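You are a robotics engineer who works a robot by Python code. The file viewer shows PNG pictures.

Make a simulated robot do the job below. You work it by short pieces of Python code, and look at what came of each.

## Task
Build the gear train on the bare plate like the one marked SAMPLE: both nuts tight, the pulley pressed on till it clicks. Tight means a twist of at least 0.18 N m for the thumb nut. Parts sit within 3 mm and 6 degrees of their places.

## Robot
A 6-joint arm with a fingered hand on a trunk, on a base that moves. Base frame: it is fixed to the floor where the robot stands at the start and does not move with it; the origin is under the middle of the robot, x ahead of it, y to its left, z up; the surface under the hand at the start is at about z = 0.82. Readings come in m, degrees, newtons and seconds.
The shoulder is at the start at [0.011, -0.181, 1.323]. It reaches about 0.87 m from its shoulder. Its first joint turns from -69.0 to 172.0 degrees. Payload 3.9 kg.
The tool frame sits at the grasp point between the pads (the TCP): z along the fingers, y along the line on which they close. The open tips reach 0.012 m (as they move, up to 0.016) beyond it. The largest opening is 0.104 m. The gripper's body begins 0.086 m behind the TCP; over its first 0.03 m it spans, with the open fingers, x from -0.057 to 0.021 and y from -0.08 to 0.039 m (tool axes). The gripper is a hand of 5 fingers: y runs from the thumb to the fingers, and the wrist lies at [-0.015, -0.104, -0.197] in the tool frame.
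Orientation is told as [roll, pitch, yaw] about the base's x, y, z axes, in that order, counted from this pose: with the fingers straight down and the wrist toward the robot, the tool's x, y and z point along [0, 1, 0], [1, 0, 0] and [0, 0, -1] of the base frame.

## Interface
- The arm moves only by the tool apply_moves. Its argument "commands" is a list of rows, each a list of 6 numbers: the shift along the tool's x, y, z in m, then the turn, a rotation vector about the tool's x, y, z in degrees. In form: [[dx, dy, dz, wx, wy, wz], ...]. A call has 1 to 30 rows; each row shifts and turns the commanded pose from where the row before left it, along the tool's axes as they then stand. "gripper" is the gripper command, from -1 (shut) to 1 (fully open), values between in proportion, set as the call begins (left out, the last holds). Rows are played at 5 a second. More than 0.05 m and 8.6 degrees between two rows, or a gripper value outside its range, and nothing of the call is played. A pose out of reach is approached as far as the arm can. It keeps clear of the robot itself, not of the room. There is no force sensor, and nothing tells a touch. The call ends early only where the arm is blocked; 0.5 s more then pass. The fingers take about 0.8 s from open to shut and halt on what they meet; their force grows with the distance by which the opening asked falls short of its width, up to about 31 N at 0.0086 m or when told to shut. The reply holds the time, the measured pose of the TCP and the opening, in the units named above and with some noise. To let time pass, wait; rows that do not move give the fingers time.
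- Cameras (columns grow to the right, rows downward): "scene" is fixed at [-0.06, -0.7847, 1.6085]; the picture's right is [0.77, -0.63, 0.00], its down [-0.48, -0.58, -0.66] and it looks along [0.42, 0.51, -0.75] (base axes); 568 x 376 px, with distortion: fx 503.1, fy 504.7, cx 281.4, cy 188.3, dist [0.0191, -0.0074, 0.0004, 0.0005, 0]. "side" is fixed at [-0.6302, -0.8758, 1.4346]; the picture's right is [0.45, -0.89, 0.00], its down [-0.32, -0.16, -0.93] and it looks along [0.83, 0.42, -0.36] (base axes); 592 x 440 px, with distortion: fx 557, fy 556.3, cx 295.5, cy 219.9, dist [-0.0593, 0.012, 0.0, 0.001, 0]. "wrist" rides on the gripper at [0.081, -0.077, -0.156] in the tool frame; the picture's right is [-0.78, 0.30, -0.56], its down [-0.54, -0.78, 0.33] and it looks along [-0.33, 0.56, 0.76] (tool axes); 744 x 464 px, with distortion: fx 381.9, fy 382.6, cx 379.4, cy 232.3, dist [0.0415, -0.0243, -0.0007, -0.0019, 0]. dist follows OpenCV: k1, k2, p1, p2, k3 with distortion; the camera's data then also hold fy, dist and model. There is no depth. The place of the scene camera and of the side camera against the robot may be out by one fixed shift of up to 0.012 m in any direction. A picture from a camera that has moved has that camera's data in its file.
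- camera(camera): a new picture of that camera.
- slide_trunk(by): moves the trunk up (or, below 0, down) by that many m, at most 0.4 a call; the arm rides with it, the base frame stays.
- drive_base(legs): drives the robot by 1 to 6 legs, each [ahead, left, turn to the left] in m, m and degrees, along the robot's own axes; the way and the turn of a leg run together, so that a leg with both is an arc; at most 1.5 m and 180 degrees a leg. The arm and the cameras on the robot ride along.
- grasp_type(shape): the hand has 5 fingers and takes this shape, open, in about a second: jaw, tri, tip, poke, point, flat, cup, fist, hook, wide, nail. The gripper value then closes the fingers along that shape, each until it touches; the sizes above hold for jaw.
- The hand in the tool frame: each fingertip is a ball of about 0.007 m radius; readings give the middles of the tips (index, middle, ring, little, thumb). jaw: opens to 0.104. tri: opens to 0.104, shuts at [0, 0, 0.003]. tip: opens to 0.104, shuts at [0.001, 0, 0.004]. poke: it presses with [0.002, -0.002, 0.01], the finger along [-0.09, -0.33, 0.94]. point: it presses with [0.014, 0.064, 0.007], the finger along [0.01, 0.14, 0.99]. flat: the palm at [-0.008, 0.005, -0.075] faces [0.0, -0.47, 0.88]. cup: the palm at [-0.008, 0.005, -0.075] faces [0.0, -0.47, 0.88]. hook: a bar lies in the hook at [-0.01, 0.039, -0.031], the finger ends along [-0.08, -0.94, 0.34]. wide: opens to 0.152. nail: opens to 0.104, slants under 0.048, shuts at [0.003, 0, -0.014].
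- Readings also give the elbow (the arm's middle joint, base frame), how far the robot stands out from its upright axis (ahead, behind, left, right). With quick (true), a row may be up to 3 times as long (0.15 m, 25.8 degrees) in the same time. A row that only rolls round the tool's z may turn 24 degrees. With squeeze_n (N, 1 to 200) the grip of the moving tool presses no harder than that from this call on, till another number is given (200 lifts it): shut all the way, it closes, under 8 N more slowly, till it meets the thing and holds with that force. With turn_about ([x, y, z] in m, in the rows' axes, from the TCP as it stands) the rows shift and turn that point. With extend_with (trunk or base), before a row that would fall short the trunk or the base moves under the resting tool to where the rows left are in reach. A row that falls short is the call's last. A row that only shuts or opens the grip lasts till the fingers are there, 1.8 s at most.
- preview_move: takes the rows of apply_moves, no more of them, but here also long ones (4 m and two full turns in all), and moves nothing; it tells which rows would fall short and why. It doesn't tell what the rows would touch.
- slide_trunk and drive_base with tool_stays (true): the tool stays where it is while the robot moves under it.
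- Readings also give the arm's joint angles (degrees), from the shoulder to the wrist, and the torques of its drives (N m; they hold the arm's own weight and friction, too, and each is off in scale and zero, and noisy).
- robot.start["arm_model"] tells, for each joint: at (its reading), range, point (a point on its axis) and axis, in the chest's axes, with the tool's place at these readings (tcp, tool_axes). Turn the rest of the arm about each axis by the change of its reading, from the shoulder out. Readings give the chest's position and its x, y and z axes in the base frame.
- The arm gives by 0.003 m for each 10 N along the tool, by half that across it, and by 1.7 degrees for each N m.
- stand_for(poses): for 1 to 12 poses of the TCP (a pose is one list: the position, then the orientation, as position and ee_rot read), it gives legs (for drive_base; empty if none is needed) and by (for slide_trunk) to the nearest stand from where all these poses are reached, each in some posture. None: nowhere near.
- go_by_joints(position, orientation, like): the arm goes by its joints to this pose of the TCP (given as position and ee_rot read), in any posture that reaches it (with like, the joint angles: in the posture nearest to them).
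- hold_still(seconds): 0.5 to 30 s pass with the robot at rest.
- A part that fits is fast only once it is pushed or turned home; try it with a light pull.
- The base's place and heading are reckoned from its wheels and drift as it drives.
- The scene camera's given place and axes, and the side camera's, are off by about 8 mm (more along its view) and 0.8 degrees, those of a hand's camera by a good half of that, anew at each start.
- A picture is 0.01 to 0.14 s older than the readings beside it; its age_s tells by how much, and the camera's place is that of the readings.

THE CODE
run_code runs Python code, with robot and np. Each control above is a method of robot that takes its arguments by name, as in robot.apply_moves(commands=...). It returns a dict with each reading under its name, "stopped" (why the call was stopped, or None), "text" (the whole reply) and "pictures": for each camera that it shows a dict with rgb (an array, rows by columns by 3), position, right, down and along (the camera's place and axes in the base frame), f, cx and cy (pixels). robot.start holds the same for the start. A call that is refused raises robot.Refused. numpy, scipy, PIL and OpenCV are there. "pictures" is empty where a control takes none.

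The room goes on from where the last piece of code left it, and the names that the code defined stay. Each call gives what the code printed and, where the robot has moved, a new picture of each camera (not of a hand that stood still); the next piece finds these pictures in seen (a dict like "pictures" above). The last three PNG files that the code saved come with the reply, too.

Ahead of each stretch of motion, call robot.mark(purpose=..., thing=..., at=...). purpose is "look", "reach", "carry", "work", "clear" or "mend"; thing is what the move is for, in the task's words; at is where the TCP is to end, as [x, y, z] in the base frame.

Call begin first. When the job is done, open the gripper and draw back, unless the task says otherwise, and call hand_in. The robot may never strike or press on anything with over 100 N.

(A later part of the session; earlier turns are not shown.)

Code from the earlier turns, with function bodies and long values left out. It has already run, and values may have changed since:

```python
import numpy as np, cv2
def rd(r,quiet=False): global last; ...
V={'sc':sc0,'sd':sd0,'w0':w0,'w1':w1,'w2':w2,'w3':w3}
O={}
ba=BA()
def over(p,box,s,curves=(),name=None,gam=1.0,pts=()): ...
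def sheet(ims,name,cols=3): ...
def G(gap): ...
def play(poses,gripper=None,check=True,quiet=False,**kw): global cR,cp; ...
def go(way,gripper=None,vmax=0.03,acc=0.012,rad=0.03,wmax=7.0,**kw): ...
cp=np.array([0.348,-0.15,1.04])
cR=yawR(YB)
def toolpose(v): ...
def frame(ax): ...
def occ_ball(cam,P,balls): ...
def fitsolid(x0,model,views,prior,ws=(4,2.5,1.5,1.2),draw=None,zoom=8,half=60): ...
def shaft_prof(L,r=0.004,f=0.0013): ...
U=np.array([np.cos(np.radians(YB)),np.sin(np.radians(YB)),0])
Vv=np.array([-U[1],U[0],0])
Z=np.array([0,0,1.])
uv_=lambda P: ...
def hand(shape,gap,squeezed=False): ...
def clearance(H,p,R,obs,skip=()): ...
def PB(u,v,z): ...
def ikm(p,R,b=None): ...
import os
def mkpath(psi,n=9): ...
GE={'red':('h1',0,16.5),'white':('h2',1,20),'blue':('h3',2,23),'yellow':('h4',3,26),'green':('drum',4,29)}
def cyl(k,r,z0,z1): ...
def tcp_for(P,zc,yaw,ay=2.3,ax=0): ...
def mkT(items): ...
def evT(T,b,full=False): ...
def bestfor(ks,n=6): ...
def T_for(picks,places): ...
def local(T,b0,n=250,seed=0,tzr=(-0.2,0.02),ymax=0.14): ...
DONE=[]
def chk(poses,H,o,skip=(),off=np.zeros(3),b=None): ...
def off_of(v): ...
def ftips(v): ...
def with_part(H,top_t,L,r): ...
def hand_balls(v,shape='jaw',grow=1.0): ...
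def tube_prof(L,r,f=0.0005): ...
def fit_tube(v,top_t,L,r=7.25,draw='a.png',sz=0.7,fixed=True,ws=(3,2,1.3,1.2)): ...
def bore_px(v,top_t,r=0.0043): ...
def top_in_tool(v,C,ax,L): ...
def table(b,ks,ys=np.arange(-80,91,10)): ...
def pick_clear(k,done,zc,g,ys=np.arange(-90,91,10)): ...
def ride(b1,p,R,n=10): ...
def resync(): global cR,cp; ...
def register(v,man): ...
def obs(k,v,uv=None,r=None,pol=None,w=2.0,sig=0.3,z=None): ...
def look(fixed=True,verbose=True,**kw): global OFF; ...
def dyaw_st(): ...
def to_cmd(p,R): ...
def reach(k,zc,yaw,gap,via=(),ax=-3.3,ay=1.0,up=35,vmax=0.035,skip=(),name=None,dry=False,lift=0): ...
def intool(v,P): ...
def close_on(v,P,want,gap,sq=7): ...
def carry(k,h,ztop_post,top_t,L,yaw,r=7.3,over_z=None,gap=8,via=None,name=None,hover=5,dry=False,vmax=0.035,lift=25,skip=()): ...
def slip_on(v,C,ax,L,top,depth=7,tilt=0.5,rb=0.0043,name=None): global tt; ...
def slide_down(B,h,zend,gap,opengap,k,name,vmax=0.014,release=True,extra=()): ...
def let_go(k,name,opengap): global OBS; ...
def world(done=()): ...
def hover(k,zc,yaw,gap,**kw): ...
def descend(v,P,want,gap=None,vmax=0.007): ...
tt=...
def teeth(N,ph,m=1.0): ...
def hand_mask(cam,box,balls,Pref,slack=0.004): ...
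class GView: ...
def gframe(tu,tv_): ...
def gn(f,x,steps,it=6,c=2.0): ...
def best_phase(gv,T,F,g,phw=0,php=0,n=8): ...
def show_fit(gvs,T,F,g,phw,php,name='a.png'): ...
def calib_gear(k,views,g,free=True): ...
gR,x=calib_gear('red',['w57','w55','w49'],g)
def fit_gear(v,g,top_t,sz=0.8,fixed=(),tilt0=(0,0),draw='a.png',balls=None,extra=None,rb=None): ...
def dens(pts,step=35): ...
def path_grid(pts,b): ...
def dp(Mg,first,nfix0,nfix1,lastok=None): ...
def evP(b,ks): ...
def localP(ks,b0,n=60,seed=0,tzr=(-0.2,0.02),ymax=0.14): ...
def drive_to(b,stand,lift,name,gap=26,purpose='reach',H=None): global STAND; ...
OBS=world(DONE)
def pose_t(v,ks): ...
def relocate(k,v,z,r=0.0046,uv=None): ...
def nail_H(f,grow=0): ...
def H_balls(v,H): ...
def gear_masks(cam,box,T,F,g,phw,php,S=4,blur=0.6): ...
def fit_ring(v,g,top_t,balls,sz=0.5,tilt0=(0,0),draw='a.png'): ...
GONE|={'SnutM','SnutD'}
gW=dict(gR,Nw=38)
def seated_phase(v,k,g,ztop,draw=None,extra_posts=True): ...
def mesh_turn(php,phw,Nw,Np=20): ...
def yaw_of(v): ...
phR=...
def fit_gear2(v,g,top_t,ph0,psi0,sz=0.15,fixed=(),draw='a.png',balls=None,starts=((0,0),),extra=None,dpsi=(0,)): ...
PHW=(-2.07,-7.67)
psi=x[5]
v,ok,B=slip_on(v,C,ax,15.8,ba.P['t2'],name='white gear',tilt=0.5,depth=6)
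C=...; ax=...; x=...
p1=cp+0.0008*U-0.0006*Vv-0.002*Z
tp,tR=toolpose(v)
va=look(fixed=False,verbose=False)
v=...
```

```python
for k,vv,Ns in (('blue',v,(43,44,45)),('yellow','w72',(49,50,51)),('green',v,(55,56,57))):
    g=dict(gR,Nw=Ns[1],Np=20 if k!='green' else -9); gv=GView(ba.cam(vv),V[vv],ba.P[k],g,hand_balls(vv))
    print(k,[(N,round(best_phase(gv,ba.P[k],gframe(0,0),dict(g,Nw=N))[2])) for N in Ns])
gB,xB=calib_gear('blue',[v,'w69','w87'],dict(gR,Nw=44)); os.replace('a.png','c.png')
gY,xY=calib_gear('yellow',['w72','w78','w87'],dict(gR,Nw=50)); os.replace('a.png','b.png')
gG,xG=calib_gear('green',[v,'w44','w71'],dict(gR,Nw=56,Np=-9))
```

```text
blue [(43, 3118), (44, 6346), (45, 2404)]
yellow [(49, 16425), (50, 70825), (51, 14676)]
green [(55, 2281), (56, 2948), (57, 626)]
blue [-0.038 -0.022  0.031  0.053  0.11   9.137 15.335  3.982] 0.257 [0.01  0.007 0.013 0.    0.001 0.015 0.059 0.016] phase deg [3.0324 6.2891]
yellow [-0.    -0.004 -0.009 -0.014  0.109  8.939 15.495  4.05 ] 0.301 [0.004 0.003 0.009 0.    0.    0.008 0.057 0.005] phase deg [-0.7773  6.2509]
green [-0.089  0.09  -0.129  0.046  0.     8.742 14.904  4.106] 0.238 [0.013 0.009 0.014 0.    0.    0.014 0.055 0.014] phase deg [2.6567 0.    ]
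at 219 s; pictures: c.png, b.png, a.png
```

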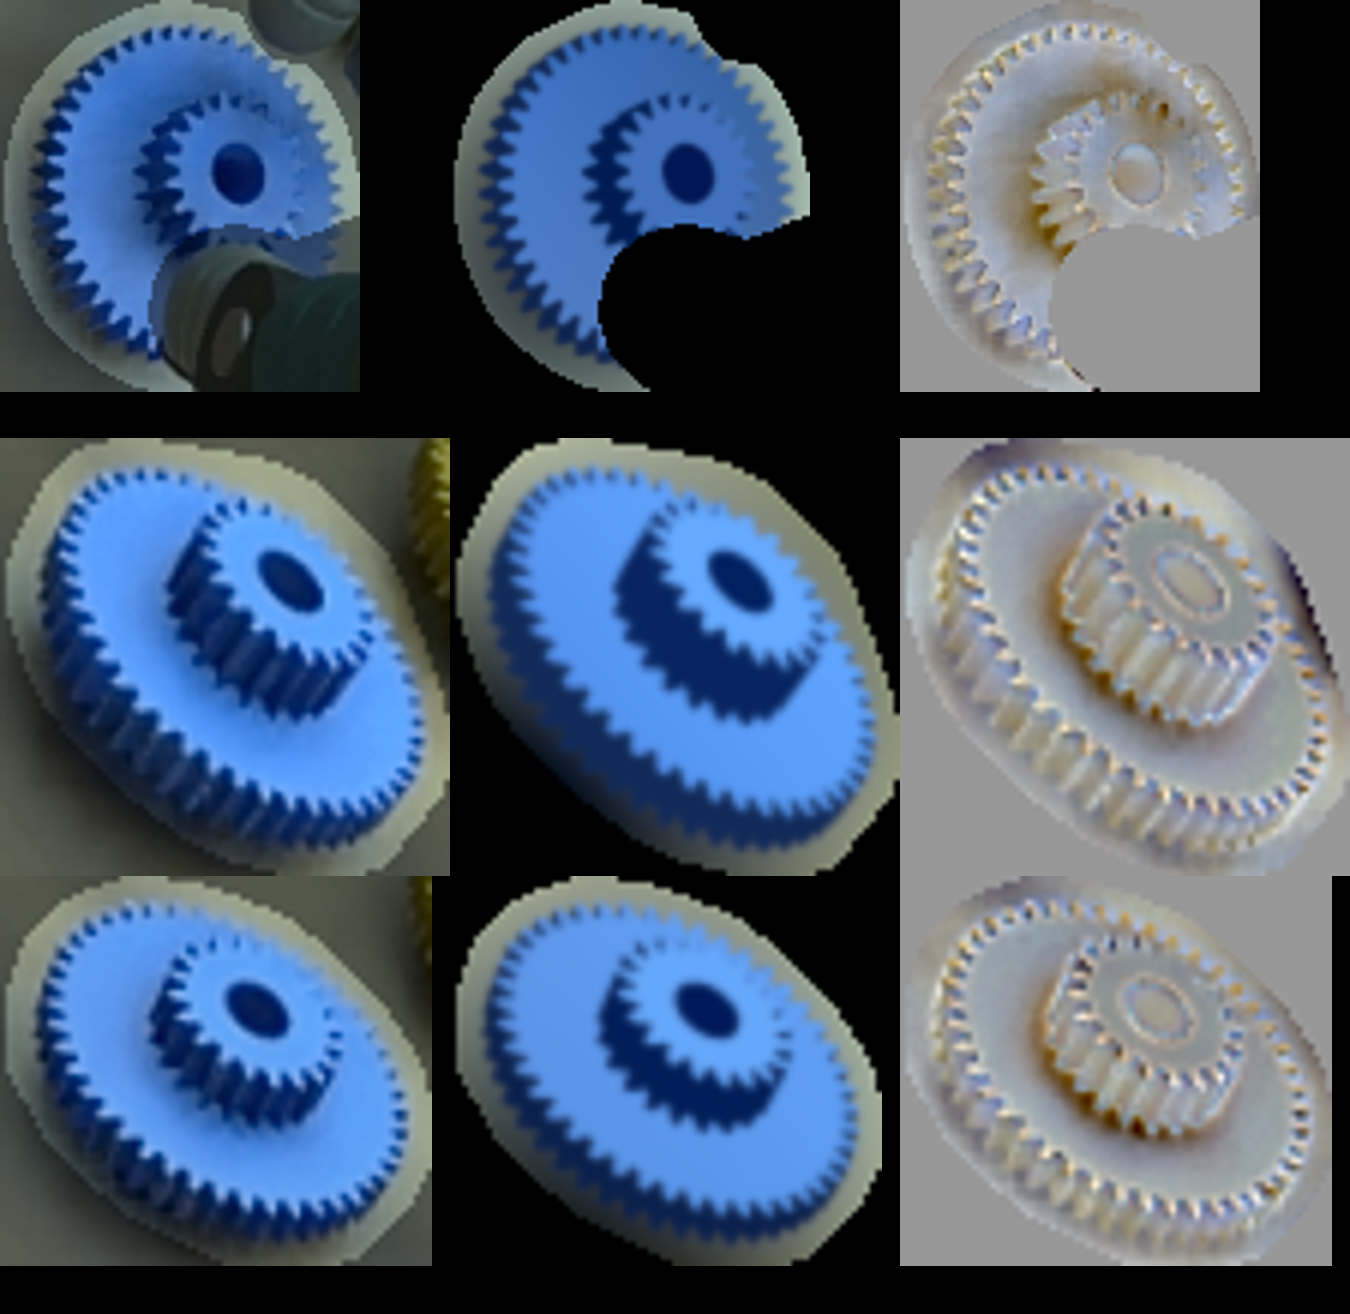

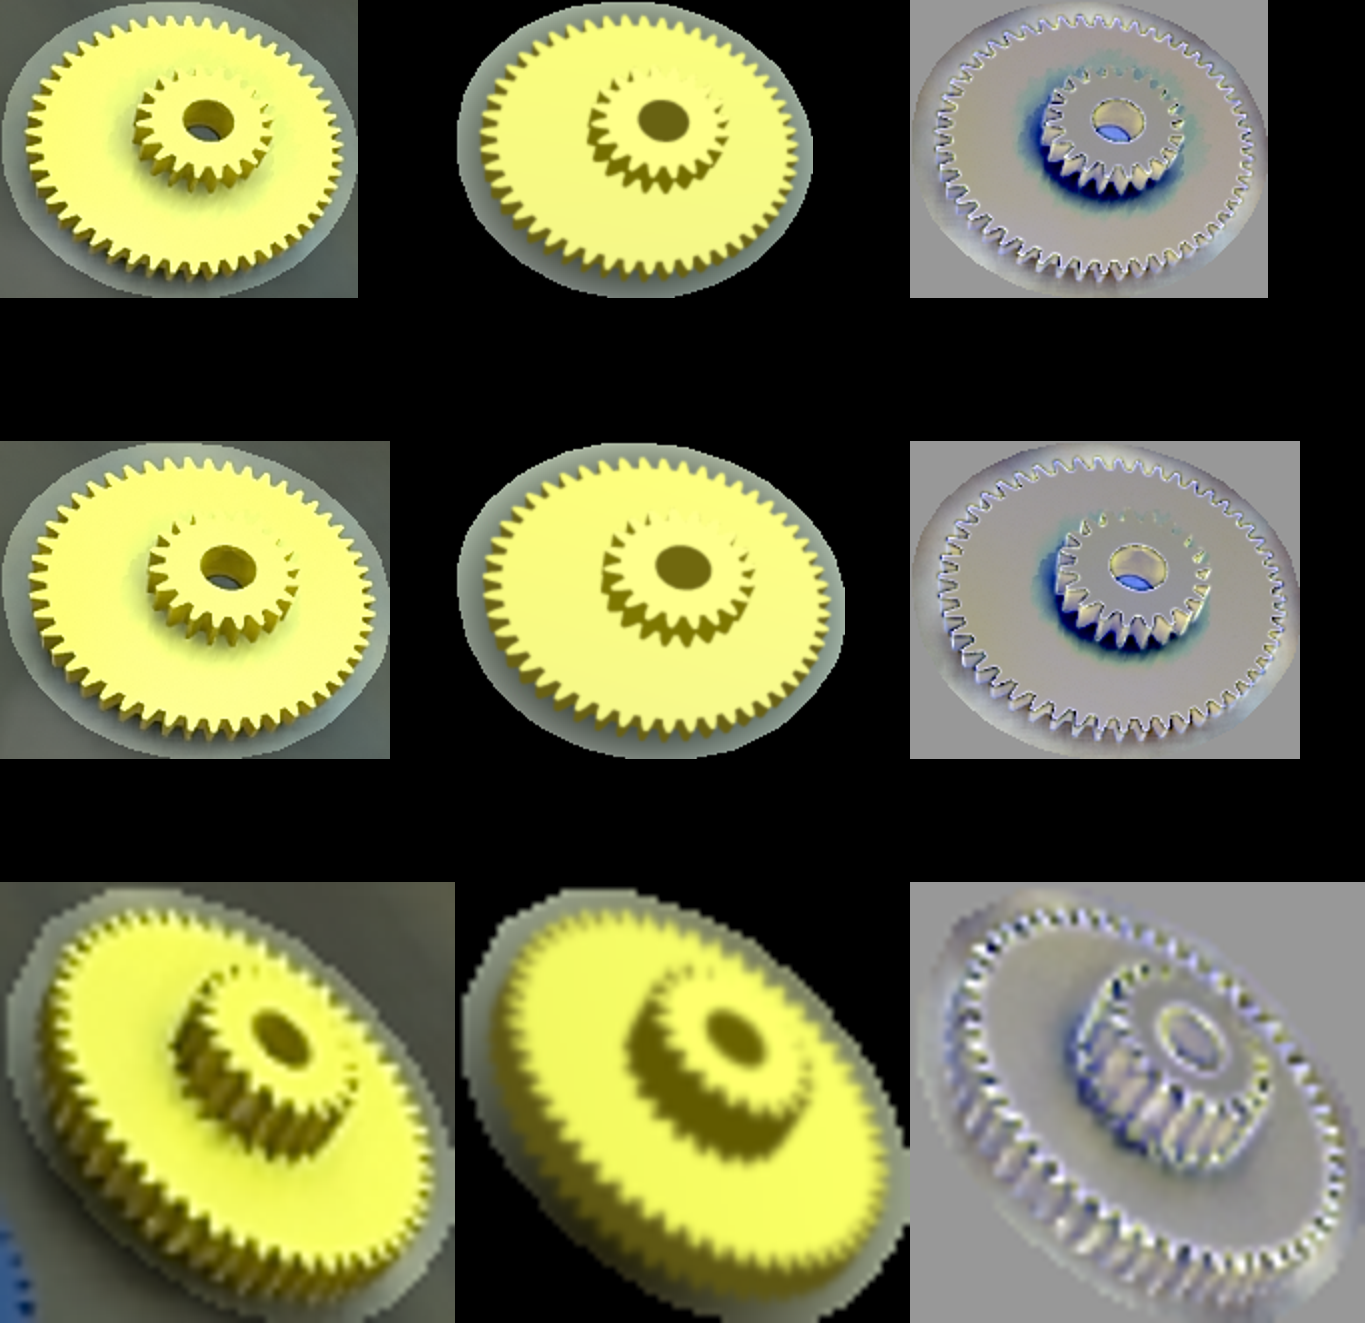

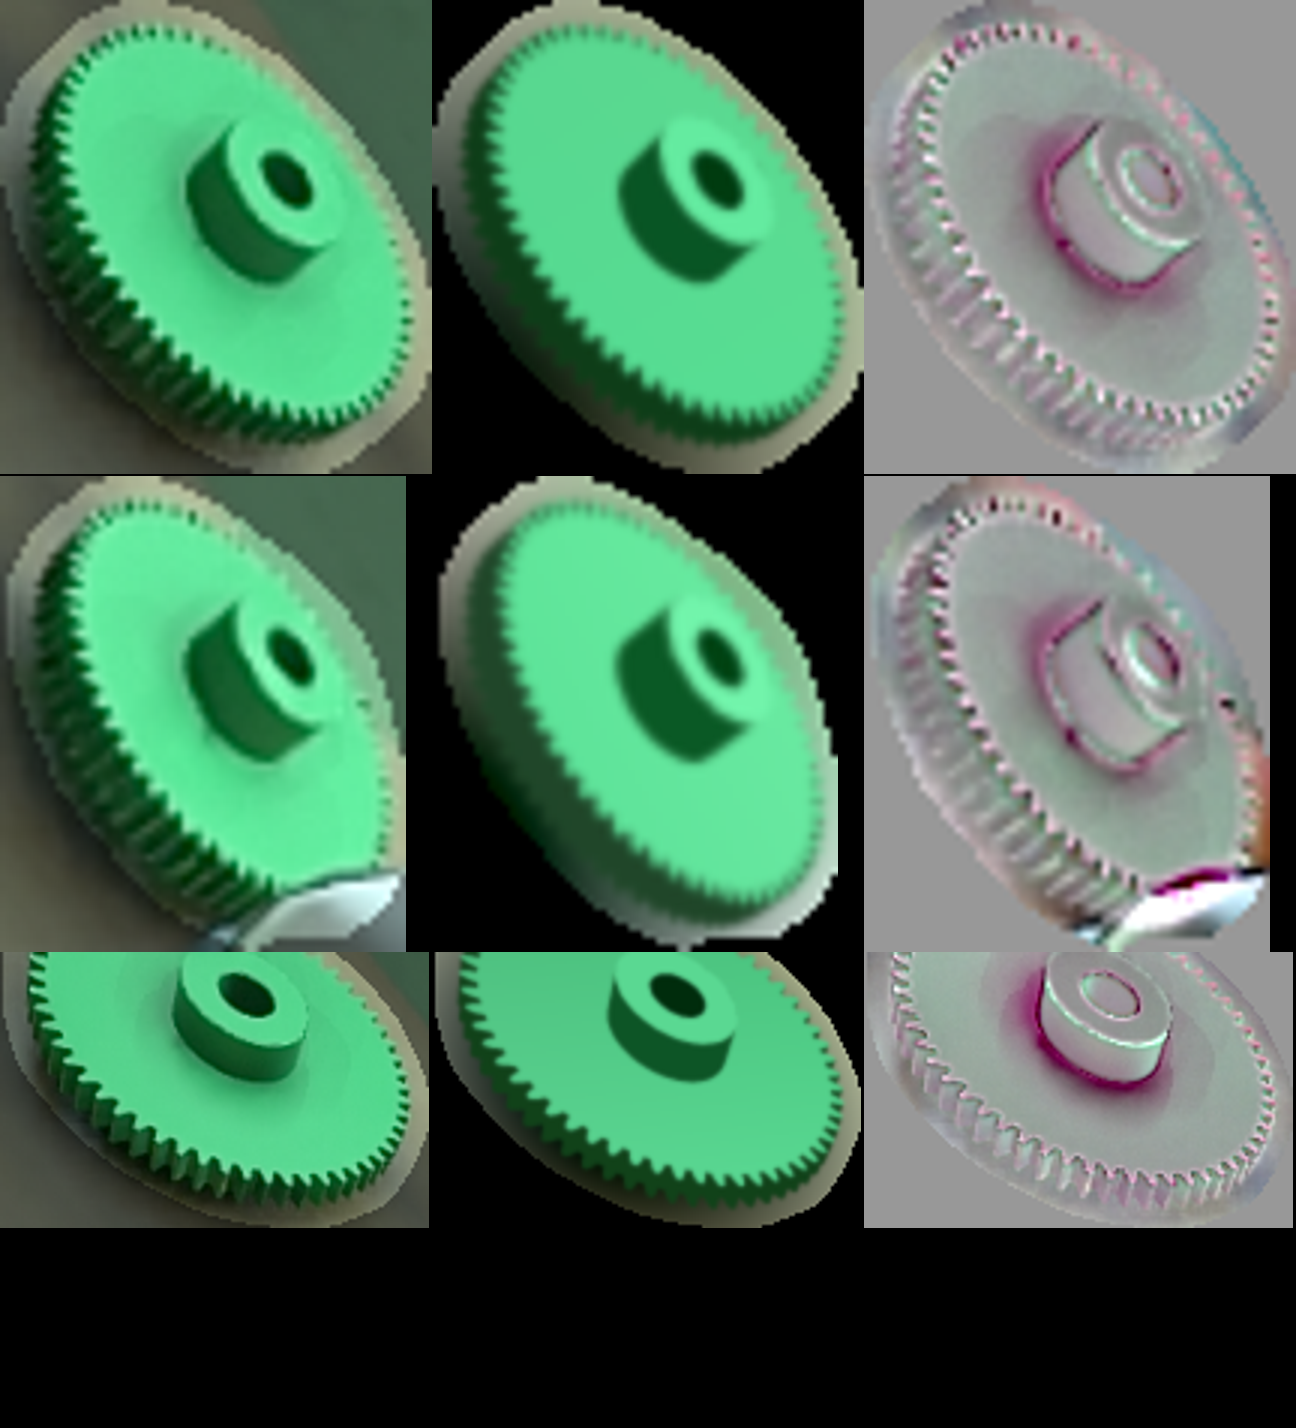

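```python
def lean(h,views,zmin,draw=None):
    u0=uv_(ba.P[h]); mm=lambda y:(PB(u0[0]+y[0]*0.08,u0[1]+y[1]*0.08,0),frame((y[0]*U+y[1]*Vv)*0.92/59.7+Z),shaft_prof(y[2]*1e-3,0.00393))
    vs=[]
    for vv in views:
        c=ba.cam(vv); bl=hand_balls(vv,grow=2) if V[vv]['rd'].get('shape')=='jaw' else H_balls(vv,nail_H(V[vv]['rd']['fingertips'],3))
        vs.append((c,V[vv],(lambda c,bl:lambda Lq,P:(Lq[:,2]>zmin*1e-3)&~occ_ball(c,P,bl))(c,bl),0.25,1.0))
    y,s_,r_=fitsolid([0,0,59.9],mm,vs,lambda y:np.r_[np.repeat((y[2]-59.9)/0.3,10),y[:2]/1.5],ws=(4,2.5,1.5,1.2),draw=draw,zoom=5,half=55); print(h,'top offset',np.round(y,2),np.round(s_,2))
    return PB(u0[0]+y[0],u0[1]+y[1],59.7)
ba.P['t3']=lean('h3',['w66','w67'],22,'b.png'); ba.P['t4']=lean('h4',['w87','w89','w90'],30,'c.png')
for key in [k for k in O if k[0] in ('t1','t2','t3','t4')]: del O[key]
ba.same=[g_ for g_ in ba.same if 't1' not in g_[1]]
def take_pinion(v,k,name,g,ph):
    robot.mark(purpose='reach',thing=name,at=[float(x) for x in cp-0.016*Z])
    descend(v,ba.P[k],(-2.7,1.3,4.4),gap=21.5,vmax=0.006)
    v=look(fixed=False,verbose=False); t_=intool(v,ba.P[k]); b=bore_px(v,t_); print(t_,b,ba.cam(v).proj(ba.P[k]),last['fingertips'])
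    if np.linalg.norm(b-ba.cam(v).proj(ba.P[k]))>2: return v,None
    d=(t_-np.array([-2.7,1.3,1.3]))*1e-3; p2=cp+cR@d
    play([(p2,cR)],quiet=True); play([(p2,cR)],gripper=G(0.011),squeeze_n=6); print(last['fingertips']); GONE.add(k)
    robot.mark(purpose='carry',thing=name,at=[float(x) for x in ba.P[GE[k][0]]+0.085*Z])
    go([(cp+0.012*Z,cR)],vmax=0.005,acc=0.004); print(last['fingertips'])
    v=look(verbose=False); return v,fit_gear2(v,g,[-3,1,2.6],ph,0,dpsi=(0,-2.5,2.5))
PHB=tuple(np.degrees(xB[3:5])); PHY=tuple(np.degrees(xY[3:5])); PHG=(np.degrees(xG[3]),0)
gB=dict(gB,H=15.7); gY=dict(gY,H=15.7); gG=dict(gG,H=15.5)
v,res=take_pinion(v,'blue','blue gear',gB,PHB)
```

```text
h3 top offset [-1.15 -1.56 59.91] [0.08 0.09 0.09]
h4 top offset [-0.76  0.8  59.9 ] [0.1  0.11 0.09]
t 220.8 p [0.5191, -0.0978, 0.8634] e [-0.1, 0.1, 12.0] err mm [-0.6 -1.6 -0.7] gap 0.0206 q [27.1, 3.6, 0.0, 70.5, -7.3, -62.0, 17.3] tq [14.31, 1.42, 0.2, 7.87, -0.94, 0.77, 0.07]
w93 tool [ 0.5197 -0.0992  0.8636] [-0.0718  0.197  11.8357] read [0.5191, -0.0978, 0.8634] [-0.1, 0.1, 12.0]
off [ 0.  -3.  -0.5] features 3
[-3.7  1.5  3.9] [376.7361 297.3403] [376.7053 297.389 ] [[0.0062, 0.0171, 0.004], [-0.0108, 0.0177, 0.0039], [-0.0274, 0.0177, 0.0005], [-0.0434, 0.0213, -0.0115], [0.0, -0.0186, 0.0029]]
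t 222.0 p [0.5181, -0.0978, 0.8622] e [-0.1, 0.1, 12.0] err mm [-2.  -0.7  0.7] gap 0.0178 q [27.1, 3.7, 0.0, 70.2, -7.2, -61.7, 17.3] tq [14.4, 1.39, 0.57, 7.19, -1.02, 0.77, -0.01]
[[0.0063, 0.0149, 0.0041], [-0.0115, 0.0172, 0.0042], [-0.0284, 0.0118, -0.0004], [-0.0424, 0.0136, -0.012], [0.0, -0.0168, 0.0026]]
t 223.1 p [0.5197, -0.0982, 0.8727] e [0.0, 0.2, 12.6] err mm [-0.4 -1.1 -0.8] gap 0.0137 q [27.2, 3.9, 0.0, 72.2, -6.5, -63.6, 16.4] tq [13.83, 1.51, 0.61, 8.32, -0.98, 0.65, 0.01]
[[0.0067, 0.013, 0.0033], [-0.0106, 0.0142, 0.0029], [-0.0282, 0.0127, 0.0003], [-0.0426, 0.0155, -0.0118], [0.0001, -0.0123, 0.0019]]
w94 tool [ 0.5204 -0.0996  0.8729] [ 0.028   0.2025 12.3001] read [0.5197, -0.0982, 0.8727] [0.0, 0.2, 12.6]
off [ 0.3 -2.5 -0.6] features 3
   [ 97.7 237.   18.3  18.4   6.5  -6.2] 0.651
   [ 98.1 235.9  18.2  15.5   0.8  -3.1] 0.68
   [ 98.1 234.8  17.4  12.1  -2.5  -1. ] 0.712
top [ 97.72 236.99  18.29] tilt [18.4  6.5] psi -6.2 bottom [ 92.8 235.3   3.4] top in tool [-1.2  1.4  2.4]
at 223 s; pictures: scene, wrist, side, b.png, c.png, a.png
```

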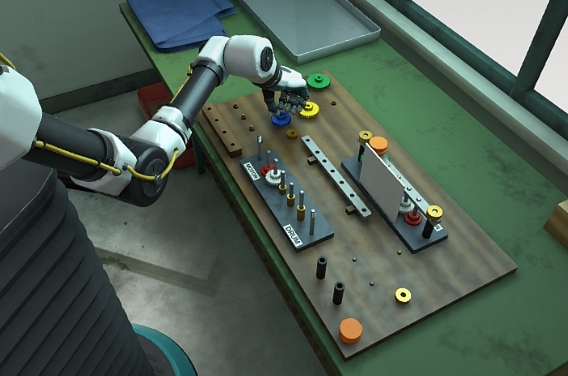

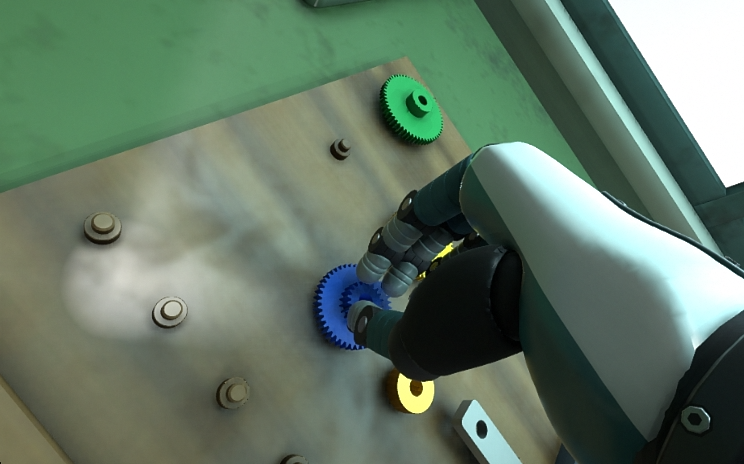

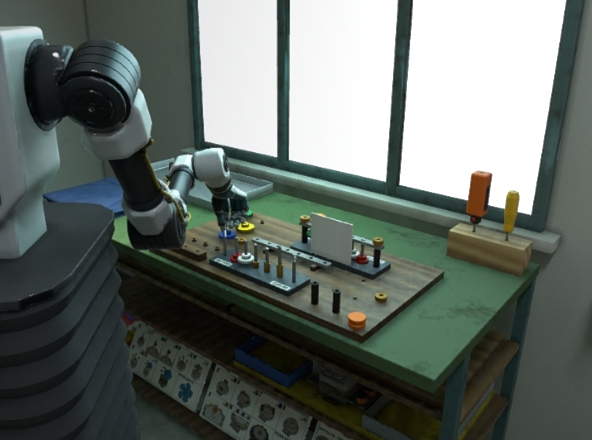

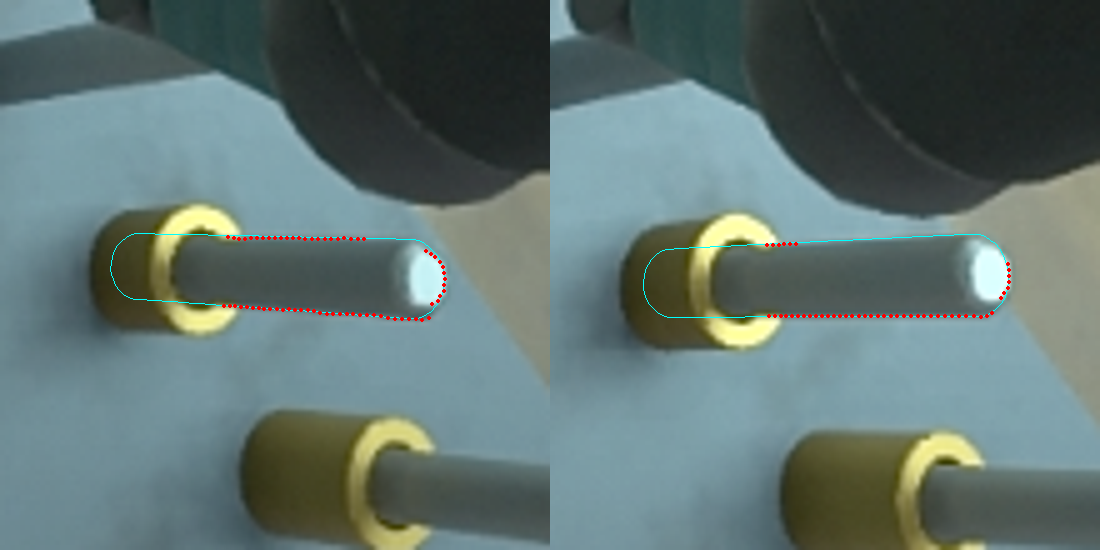

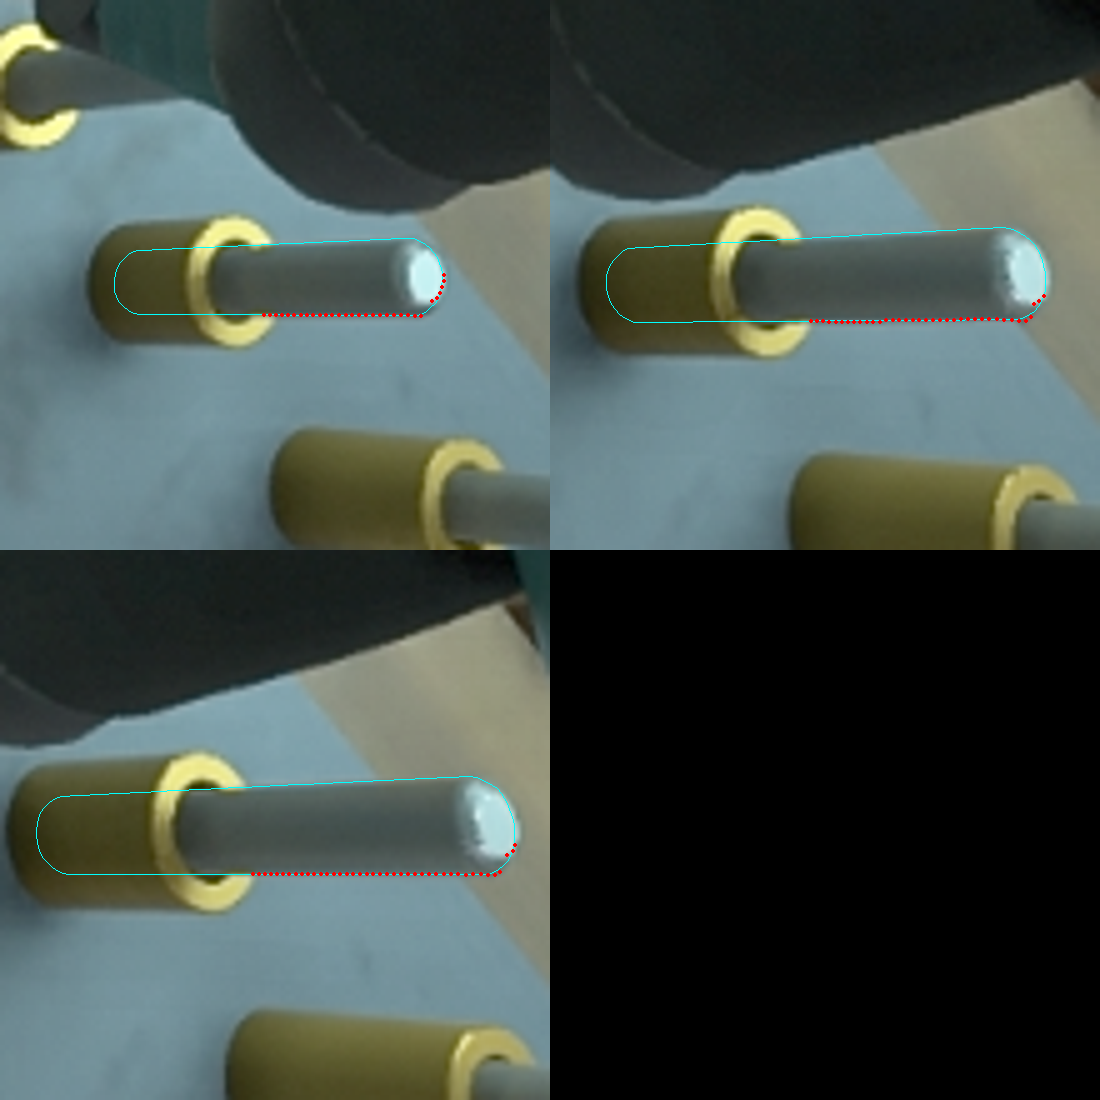

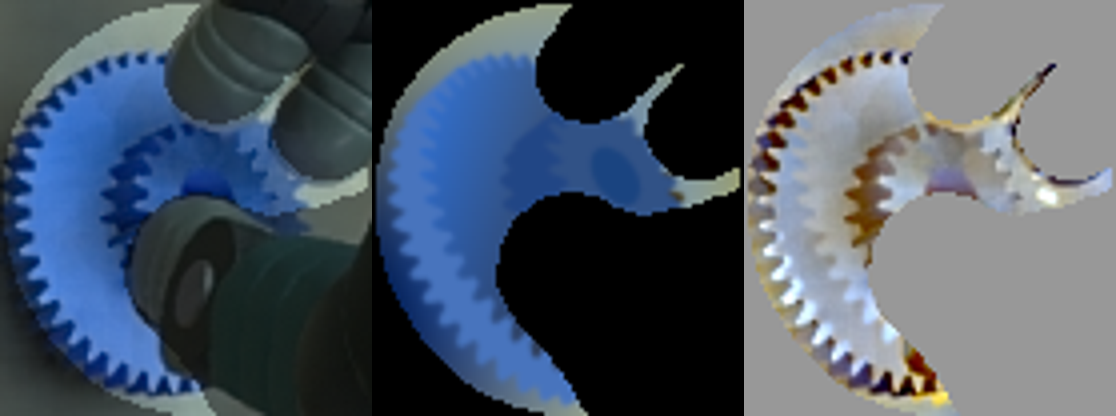

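```python
GONE.discard('blue')
def grip_pinion(v,k,name,g,ph,first=True):
    t_=intool(v,ba.P[k]); p2=cp+cR@((t_-np.array([-2.7,1.3,1.4]))*1e-3)
    play([(p2,cR)],quiet=True); play([(p2,cR)]*4,gripper=G(0.009),squeeze_n=7); print(last['fingertips']); GONE.add(k)
    va=look(fixed=False,verbose=False); print(intool(va,ba.P[k]),bore_px(va,intool(va,ba.P[k])))
    if last['finger_gap']>0.0158: print('not closed'); return va,None
    robot.mark(purpose='carry',thing=name,at=[float(x) for x in ba.P[GE[k][0]]+0.085*Z])
    go([(cp+0.012*Z,cR)],vmax=0.004,acc=0.003); print(last['fingertips'])
    v=look(verbose=False); sheet([over(V[a],(310,240,430,360),6,[],gam=0.7) for a in (va,v)],'b.png',2)
    return v,fit_gear2(v,g,[-3,1,2.6],ph,0,dpsi=(0,-2.5,2.5))
robot.mark(purpose='mend',thing='blue gear',at=[float(x) for x in cp-0.012*Z])
play([(cp,cR)],gripper=G(0.0225),quiet=True)
descend(v,ba.P['blue'],(-2.7,1.3,4.0),vmax=0.005)
v=look(fixed=False,verbose=False); t_=intool(v,ba.P['blue']); b=bore_px(v,t_); print(t_,b,ba.cam(v).proj(ba.P['blue']),last['fingertips'])
if np.linalg.norm(b-ba.cam(v).proj(ba.P['blue']))<2: v,res=grip_pinion(v,'blue','blue gear',gB,PHB)
```

```text
t 224.6 p [0.5193, -0.0987, 0.8644] e [0.0, 0.3, 12.6] err mm [-0.6 -1.1  0.1] gap 0.0231 q [27.1, 4.0, 0.0, 70.6, -6.4, -62.0, 16.6] tq [14.66, 2.2, 0.99, 7.28, -0.86, 0.66, -0.09]
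w95 tool [ 0.5205 -0.1015  0.8632] [ 0.0386  0.1319 12.4622] read [0.5193, -0.0987, 0.8644] [0.0, 0.3, 12.6]
off [ 0.6 -3.9 -1. ] features 3
[-1.3  1.3  3.6] [373.1622 295.3527] [373.1331 295.3761] [[0.0064, 0.0184, 0.0043], [-0.011, 0.0183, 0.0039], [-0.0283, 0.0184, -0.0003], [-0.0429, 0.0213, -0.0109], [0.0003, -0.0186, 0.0036]]
t 226.2 p [0.5196, -0.0969, 0.8619] e [0.0, 0.2, 12.6] err mm [-0.  -0.6 -0.2] gap 0.0172 q [27.1, 3.7, 0.0, 70.3, -6.8, -61.7, 16.7] tq [14.35, 1.35, 0.37, 7.46, -0.88, 0.86, 0.03]
[[0.0058, 0.0138, 0.0038], [-0.0107, 0.0163, 0.0039], [-0.0279, 0.0109, -0.0005], [-0.0417, 0.0134, -0.0117], [0.0004, -0.0171, 0.003]]
w96 tool [ 0.5195 -0.0992  0.8618] [ 0.0168  0.2415 12.3027] read [0.5196, -0.0969, 0.8619] [0.0, 0.2, 12.6]
off [-0.1 -3.  -0.3] features 2
[-3.7  1.8  2.1] [378.6948 293.8708]
not closed
at 226 s; pictures: scene, wrist, side
```

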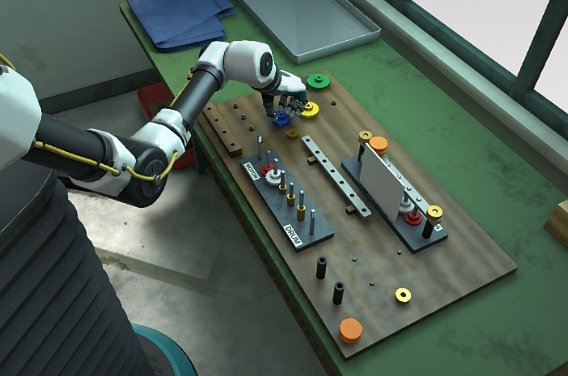

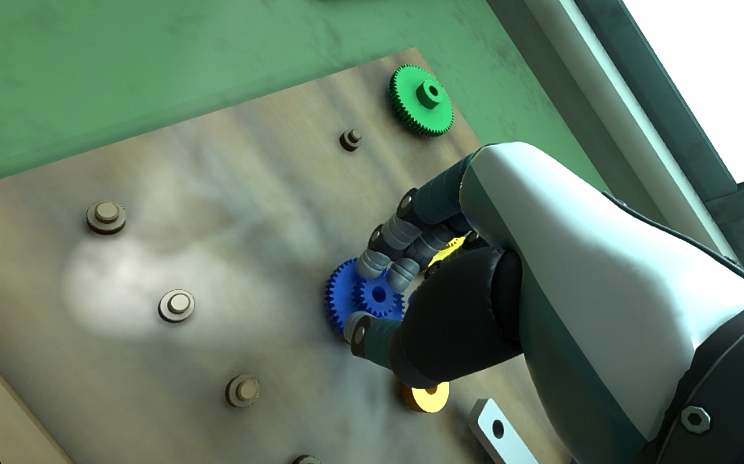

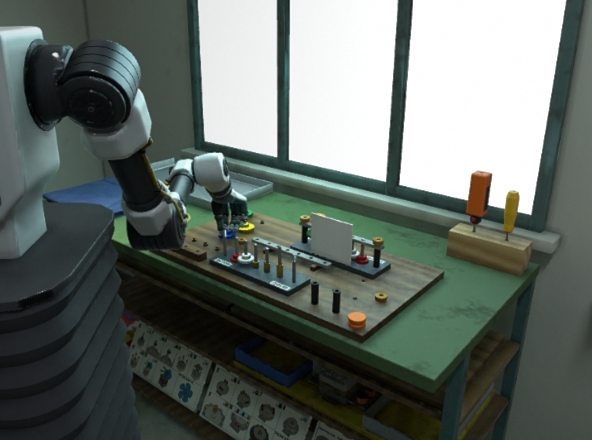

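```python
p2=cp+cR@np.array([-0.0006,0.0020,0.0003])
play([(p2,cR)]*3); print(last['fingertips'])
va=look(fixed=False,verbose=False); print(intool(va,ba.P['blue']),bore_px(va,intool(va,ba.P['blue'])))
over(V[va],(310,240,430,360),7,[],'a.png',gam=0.6)
```

```text
t 226.9 p [0.5191, -0.0974, 0.8616] e [0.0, 0.3, 12.6] err mm [-2.6 -1.  -0.2] gap 0.0166 q [27.4, 3.8, 0.0, 69.8, -6.7, -61.6, 16.7] tq [14.76, 2.63, 0.54, 7.89, -1.0, 1.11, 0.02]
[[0.0058, 0.0138, 0.0038], [-0.0107, 0.0163, 0.0039], [-0.0279, 0.0109, -0.0005], [-0.0417, 0.0134, -0.0117], [-0.0003, -0.0185, 0.0027]]
w97 tool [ 0.5202 -0.099   0.8619] [ 0.021   0.3842 12.2689] read [0.5191, -0.0974, 0.8616] [0.0, 0.3, 12.6]
off [-1.5 -2.5  0.1] features 2
[-3.8  1.   2.2] [378.2588 295.3892]
at 227 s; pictures: scene, wrist, side, a.png
```

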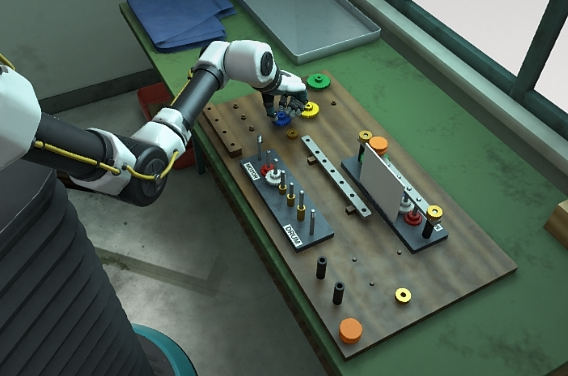

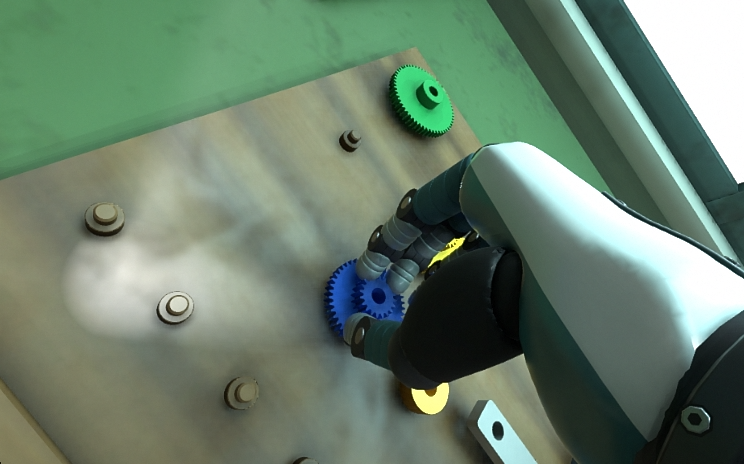

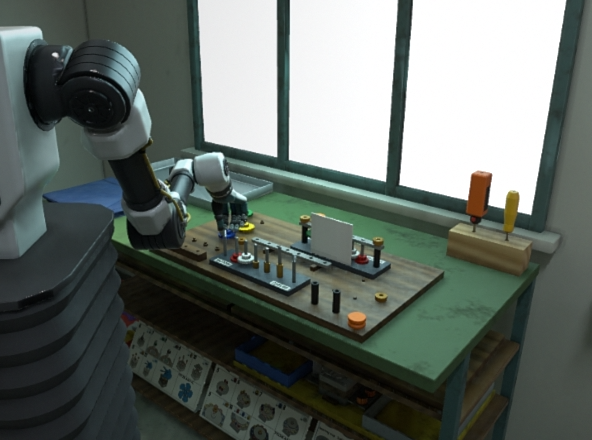

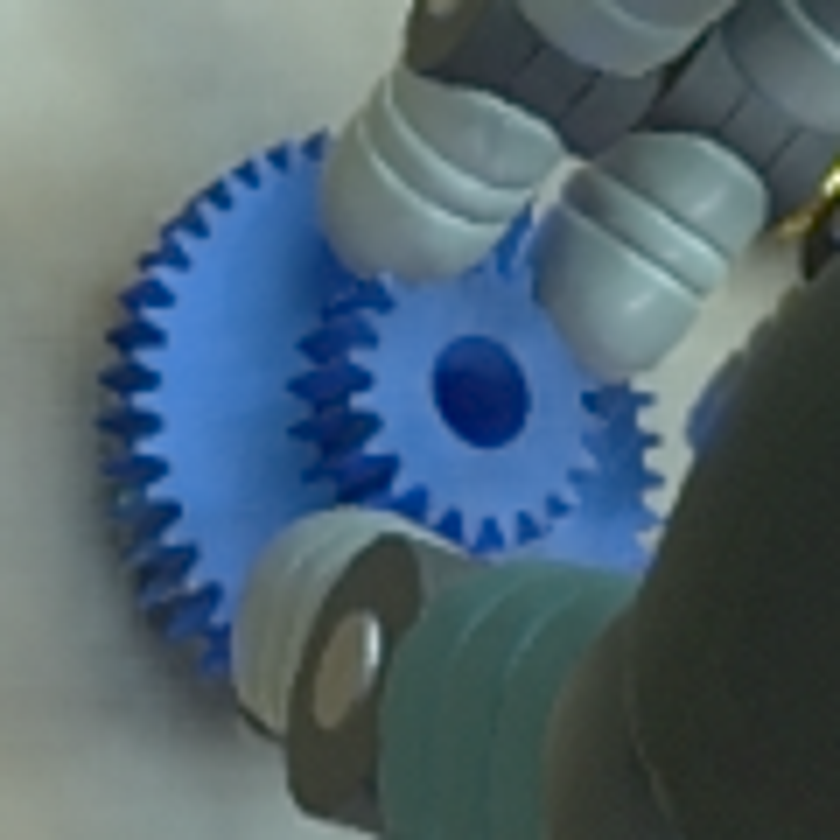

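```python
p0=cp+cR@np.array([0,-0.0008,0]); pu=p0+0.0028*Z
play([(pu,cR)]*2,gripper=G(0.018),squeeze_n=200); print(last['fingertips'])
play([(p0,cR)]); print(last['fingertips'])
play([(p0,cR)]*3,gripper=G(0.009),squeeze_n=7); print(last['fingertips'])
va=look(fixed=False,verbose=False); print(intool(va,ba.P['blue']),bore_px(va,intool(va,ba.P['blue'])))
over(V[va],(310,240,430,360),7,[],'a.png',gam=0.6)
```

```text
t 227.8 p [0.5207, -0.0973, 0.8642] e [0.0, 0.2, 12.6] err mm [-0.2 -0.7 -0.4] gap 0.0169 q [27.5, 3.9, 0.0, 70.1, -6.6, -61.9, 16.6] tq [13.91, 2.33, 0.42, 7.85, -0.98, 0.91, 0.07]
[[0.0059, 0.0165, 0.0041], [-0.0107, 0.0163, 0.0039], [-0.0281, 0.0166, -0.0001], [-0.0416, 0.0177, -0.0121], [-0.0011, -0.0178, 0.0029]]
t 228.7 p [0.5197, -0.097, 0.863] e [0.0, 0.2, 12.6] err mm [-1.2 -0.4  1.2] gap 0.0166 q [27.2, 3.8, 0.0, 70.2, -6.7, -61.7, 16.7] tq [14.17, 1.4, 0.44, 7.53, -0.84, 1.03, 0.05]
[[0.0059, 0.0165, 0.0041], [-0.0107, 0.0163, 0.0039], [-0.0281, 0.0166, -0.0001], [-0.0416, 0.0177, -0.0121], [-0.0002, -0.0169, 0.0027]]
t 230.4 p [0.5207, -0.0966, 0.8615] e [0.0, 0.3, 12.6] err mm [-0.2  0.  -0.3] gap 0.0169 q [27.2, 3.8, 0.0, 70.0, -6.6, -61.6, 16.7] tq [14.43, 2.66, 0.56, 7.84, -0.91, 0.97, 0.0]
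[[0.0067, 0.014, 0.0031], [-0.011, 0.0152, 0.0028], [-0.0276, 0.0112, 0.0], [-0.0414, 0.0129, -0.0124], [-0.0004, -0.0159, 0.0022]]
w98 tool [ 0.5199 -0.0995  0.8616] [ 0.055   0.2903 12.3219] read [0.5207, -0.0966, 0.8615] [0.0, 0.3, 12.6]
off [-1.  -2.9 -0.1] features 3
[-3.3  1.4  2. ] [377.6301 294.8886]
at 230 s; pictures: scene, wrist, side, a.png
```

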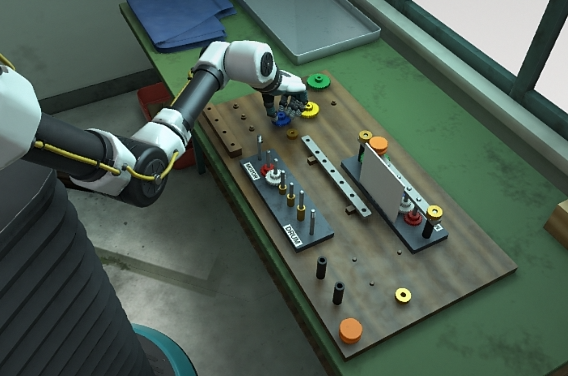

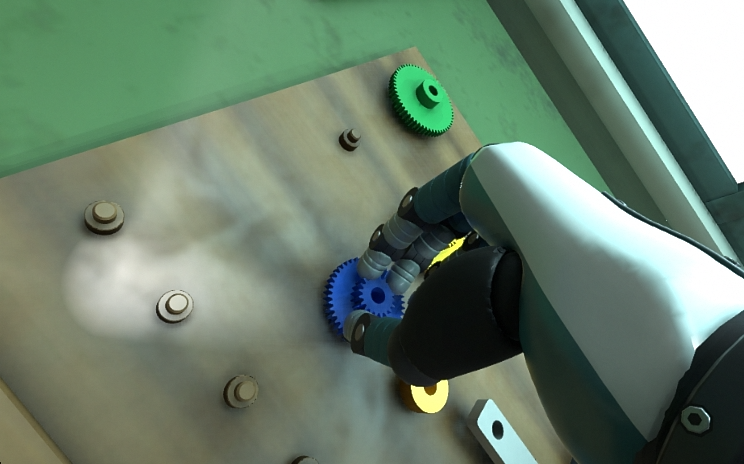

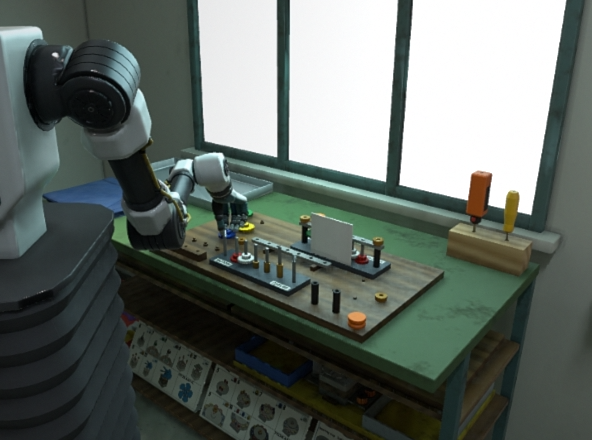

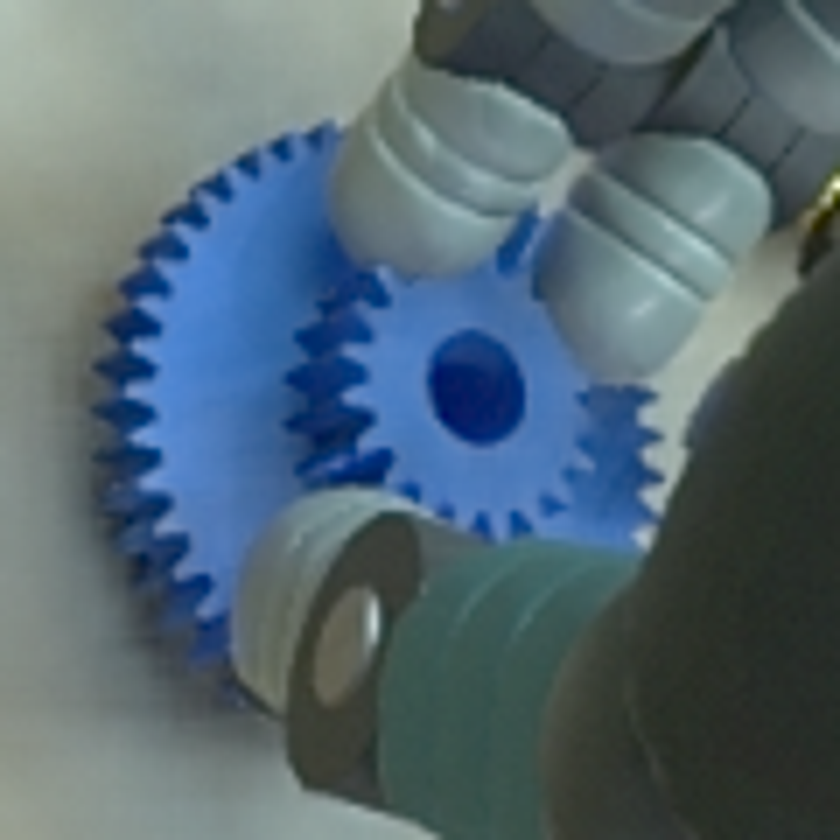

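```python
OBS=world(DONE); OBS['yellow']=cyl('yellow',26,-9,-1.7)
for y in (-5,0,5,10,15):
    p,R=tcp_for(ba.P['blue'],-5.5,y,ay=0.5,ax=-2.7); print(y,[(round(c[0],1),)+c[1:] for c in clearance(hand('jaw',51),p,R,OBS,skip=('blueP','board'))[:5]],round(ikm(p,R)[0]),ikm(p,R)[1].round())
o=world(DONE+['blue'])
for y in (-5,0,5,10,15):
    p,R=tcp_for(ba.P['h3'],19.2,y,ay=0.5,ax=-2.7); print(y,[(round(c[0],1),)+c[1:] for c in clearance(hand('jaw',42),p,R,o,skip=('blue','blueP','board'))[:4]],round(ikm(p,R)[0]),round(ikm(p+0.06*Z,R)[0]))
```

```text
-5 [(2.4, 'index', 'yellow'), (2.4, 'thumb', 'blue'), (2.8, 'middle', 'blue'), (2.9, 'index', 'blue'), (4.9, 'middle', 'yellow')] 12 [ 31.  -1.  58. -30. -65.  54.]
0 [(2.4, 'thumb', 'blue'), (2.8, 'middle', 'blue'), (2.9, 'index', 'blue'), (3.4, 'index', 'yellow'), (3.5, 'middle', 'yellow')] 13 [ 30.  -0.  60. -27. -63.  48.]
5 [(2.4, 'thumb', 'blue'), (2.5, 'middle', 'yellow'), (2.8, 'middle', 'blue'), (2.9, 'index', 'blue'), (5.0, 'index', 'yellow')] 14 [ 29.   0.  62. -23. -62.  42.]
10 [(1.9, 'middle', 'yellow'), (2.4, 'thumb', 'blue'), (2.8, 'middle', 'blue'), (2.9, 'index', 'blue'), (5.2, 'ring', 'yellow')] 15 [ 28.   1.  64. -20. -61.  36.]
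15 [(1.9, 'middle', 'yellow'), (2.4, 'thumb', 'blue'), (2.6, 'ring', 'yellow'), (2.8, 'middle', 'blue'), (2.9, 'index', 'blue')] 17 [ 27.   2.  65. -16. -60.  30.]
-5 [(11.9, 'index', 'white'), (12.0, 'ring', 'sp3'), (12.1, 'thumb', 'white'), (12.5, 'index', 'plate')] 17 24
0 [(9.9, 'index', 'white'), (12.5, 'index', 'plate'), (12.5, 'middle', 'plate'), (12.6, 'thumb', 'plate')] 19 24
5 [(7.9, 'index', 'white'), (12.5, 'index', 'plate'), (12.5, 'middle', 'plate'), (12.6, 'thumb', 'plate')] 23 23
10 [(5.9, 'index', 'white'), (12.5, 'index', 'plate'), (12.5, 'middle', 'plate'), (12.6, 'thumb', 'plate')] 26 22
15 [(3.8, 'index', 'white'), (11.7, 'index', 'whiteP'), (12.5, 'index', 'plate'), (12.5, 'middle', 'plate')] 30 21
at 230 s; pictures: none, as the robot has not moved
```

```python
GONE.discard('blue'); OFF=np.array([-0.0003,-0.003,-0.0003])
WR=(-2.7,0.3,-9.0)
pg,Rg=to_cmd(*tcp_for(ba.P['blue'],7.2+9.0-3.5+0,5,ay=0.3,ax=-2.7)); pg[2]=(ba.P['blue'][2]-0.009)-OFF[2]
ph=pg+0.0165*Z
robot.mark(purpose='mend',thing='blue gear',at=[float(x) for x in pg])
play([(cp+0.003*Z,cR)],gripper=G(0.024),squeeze_n=200,quiet=True)
go([(ph,Rg)],gripper=G(0.051),vmax=0.004,acc=0.004,wmax=6)
v=look(fixed=False,verbose=False); print(intool(v,ba.P['blue']),last['fingertips'])
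descend(v,ba.P['blue'],WR,vmax=0.005)
v=look(fixed=False,verbose=False); t_=intool(v,ba.P['blue']); print(t_,bore_px(v,t_),ba.cam(v).proj(ba.P['blue']),last['fingertips'])
```

```text
t 232.2 p [0.5217, -0.0968, 0.8676] e [0.1, 0.4, -7.6] err mm [-0.7 -0.   0.2] gap 0.0505 q [29.7, 0.2, 0.0, 64.8, -22.8, -64.9, 40.4] tq [14.49, 0.69, 0.15, 7.02, -1.19, 0.46, -0.01]
w99 tool [ 0.5229 -0.0993  0.8669] [-0.0075  0.1196 -7.707 ] read [0.5217, -0.0968, 0.8676] [0.1, 0.4, -7.6]
off [ 0.5 -2.6 -0.6] features 3
[-3.2 -0.5  7.2] [[0.0063, 0.0315, 0.004], [-0.0108, 0.0329, 0.0039], [-0.0278, 0.033, 0.0007], [-0.0439, 0.0354, -0.012], [-0.0007, -0.0342, 0.0033]]
t 233.3 p [0.5208, -0.0971, 0.8521] e [-0.1, 0.2, -7.5] err mm [-0.7  0.   0.9] gap 0.0505 q [29.3, 0.2, 0.0, 62.5, -23.3, -62.3, 41.5] tq [14.3, 0.98, 0.16, 7.46, -1.36, 0.62, -0.02]
w100 tool [ 0.5216 -0.1     0.8515] [-0.054   0.0016 -7.546 ] read [0.5208, -0.0971, 0.8521] [-0.1, 0.2, -7.5]
off [ 0.1 -2.9  0.3] features 3
[-2.4  0.7 -8.1] [388.0802 292.2234] [387.9939 292.287 ] [[0.0063, 0.0315, 0.004], [-0.0108, 0.0329, 0.0039], [-0.0278, 0.033, 0.0007], [-0.0439, 0.0354, -0.012], [-0.0007, -0.0342, 0.0033]]
at 233 s; pictures: scene, wrist, side
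```

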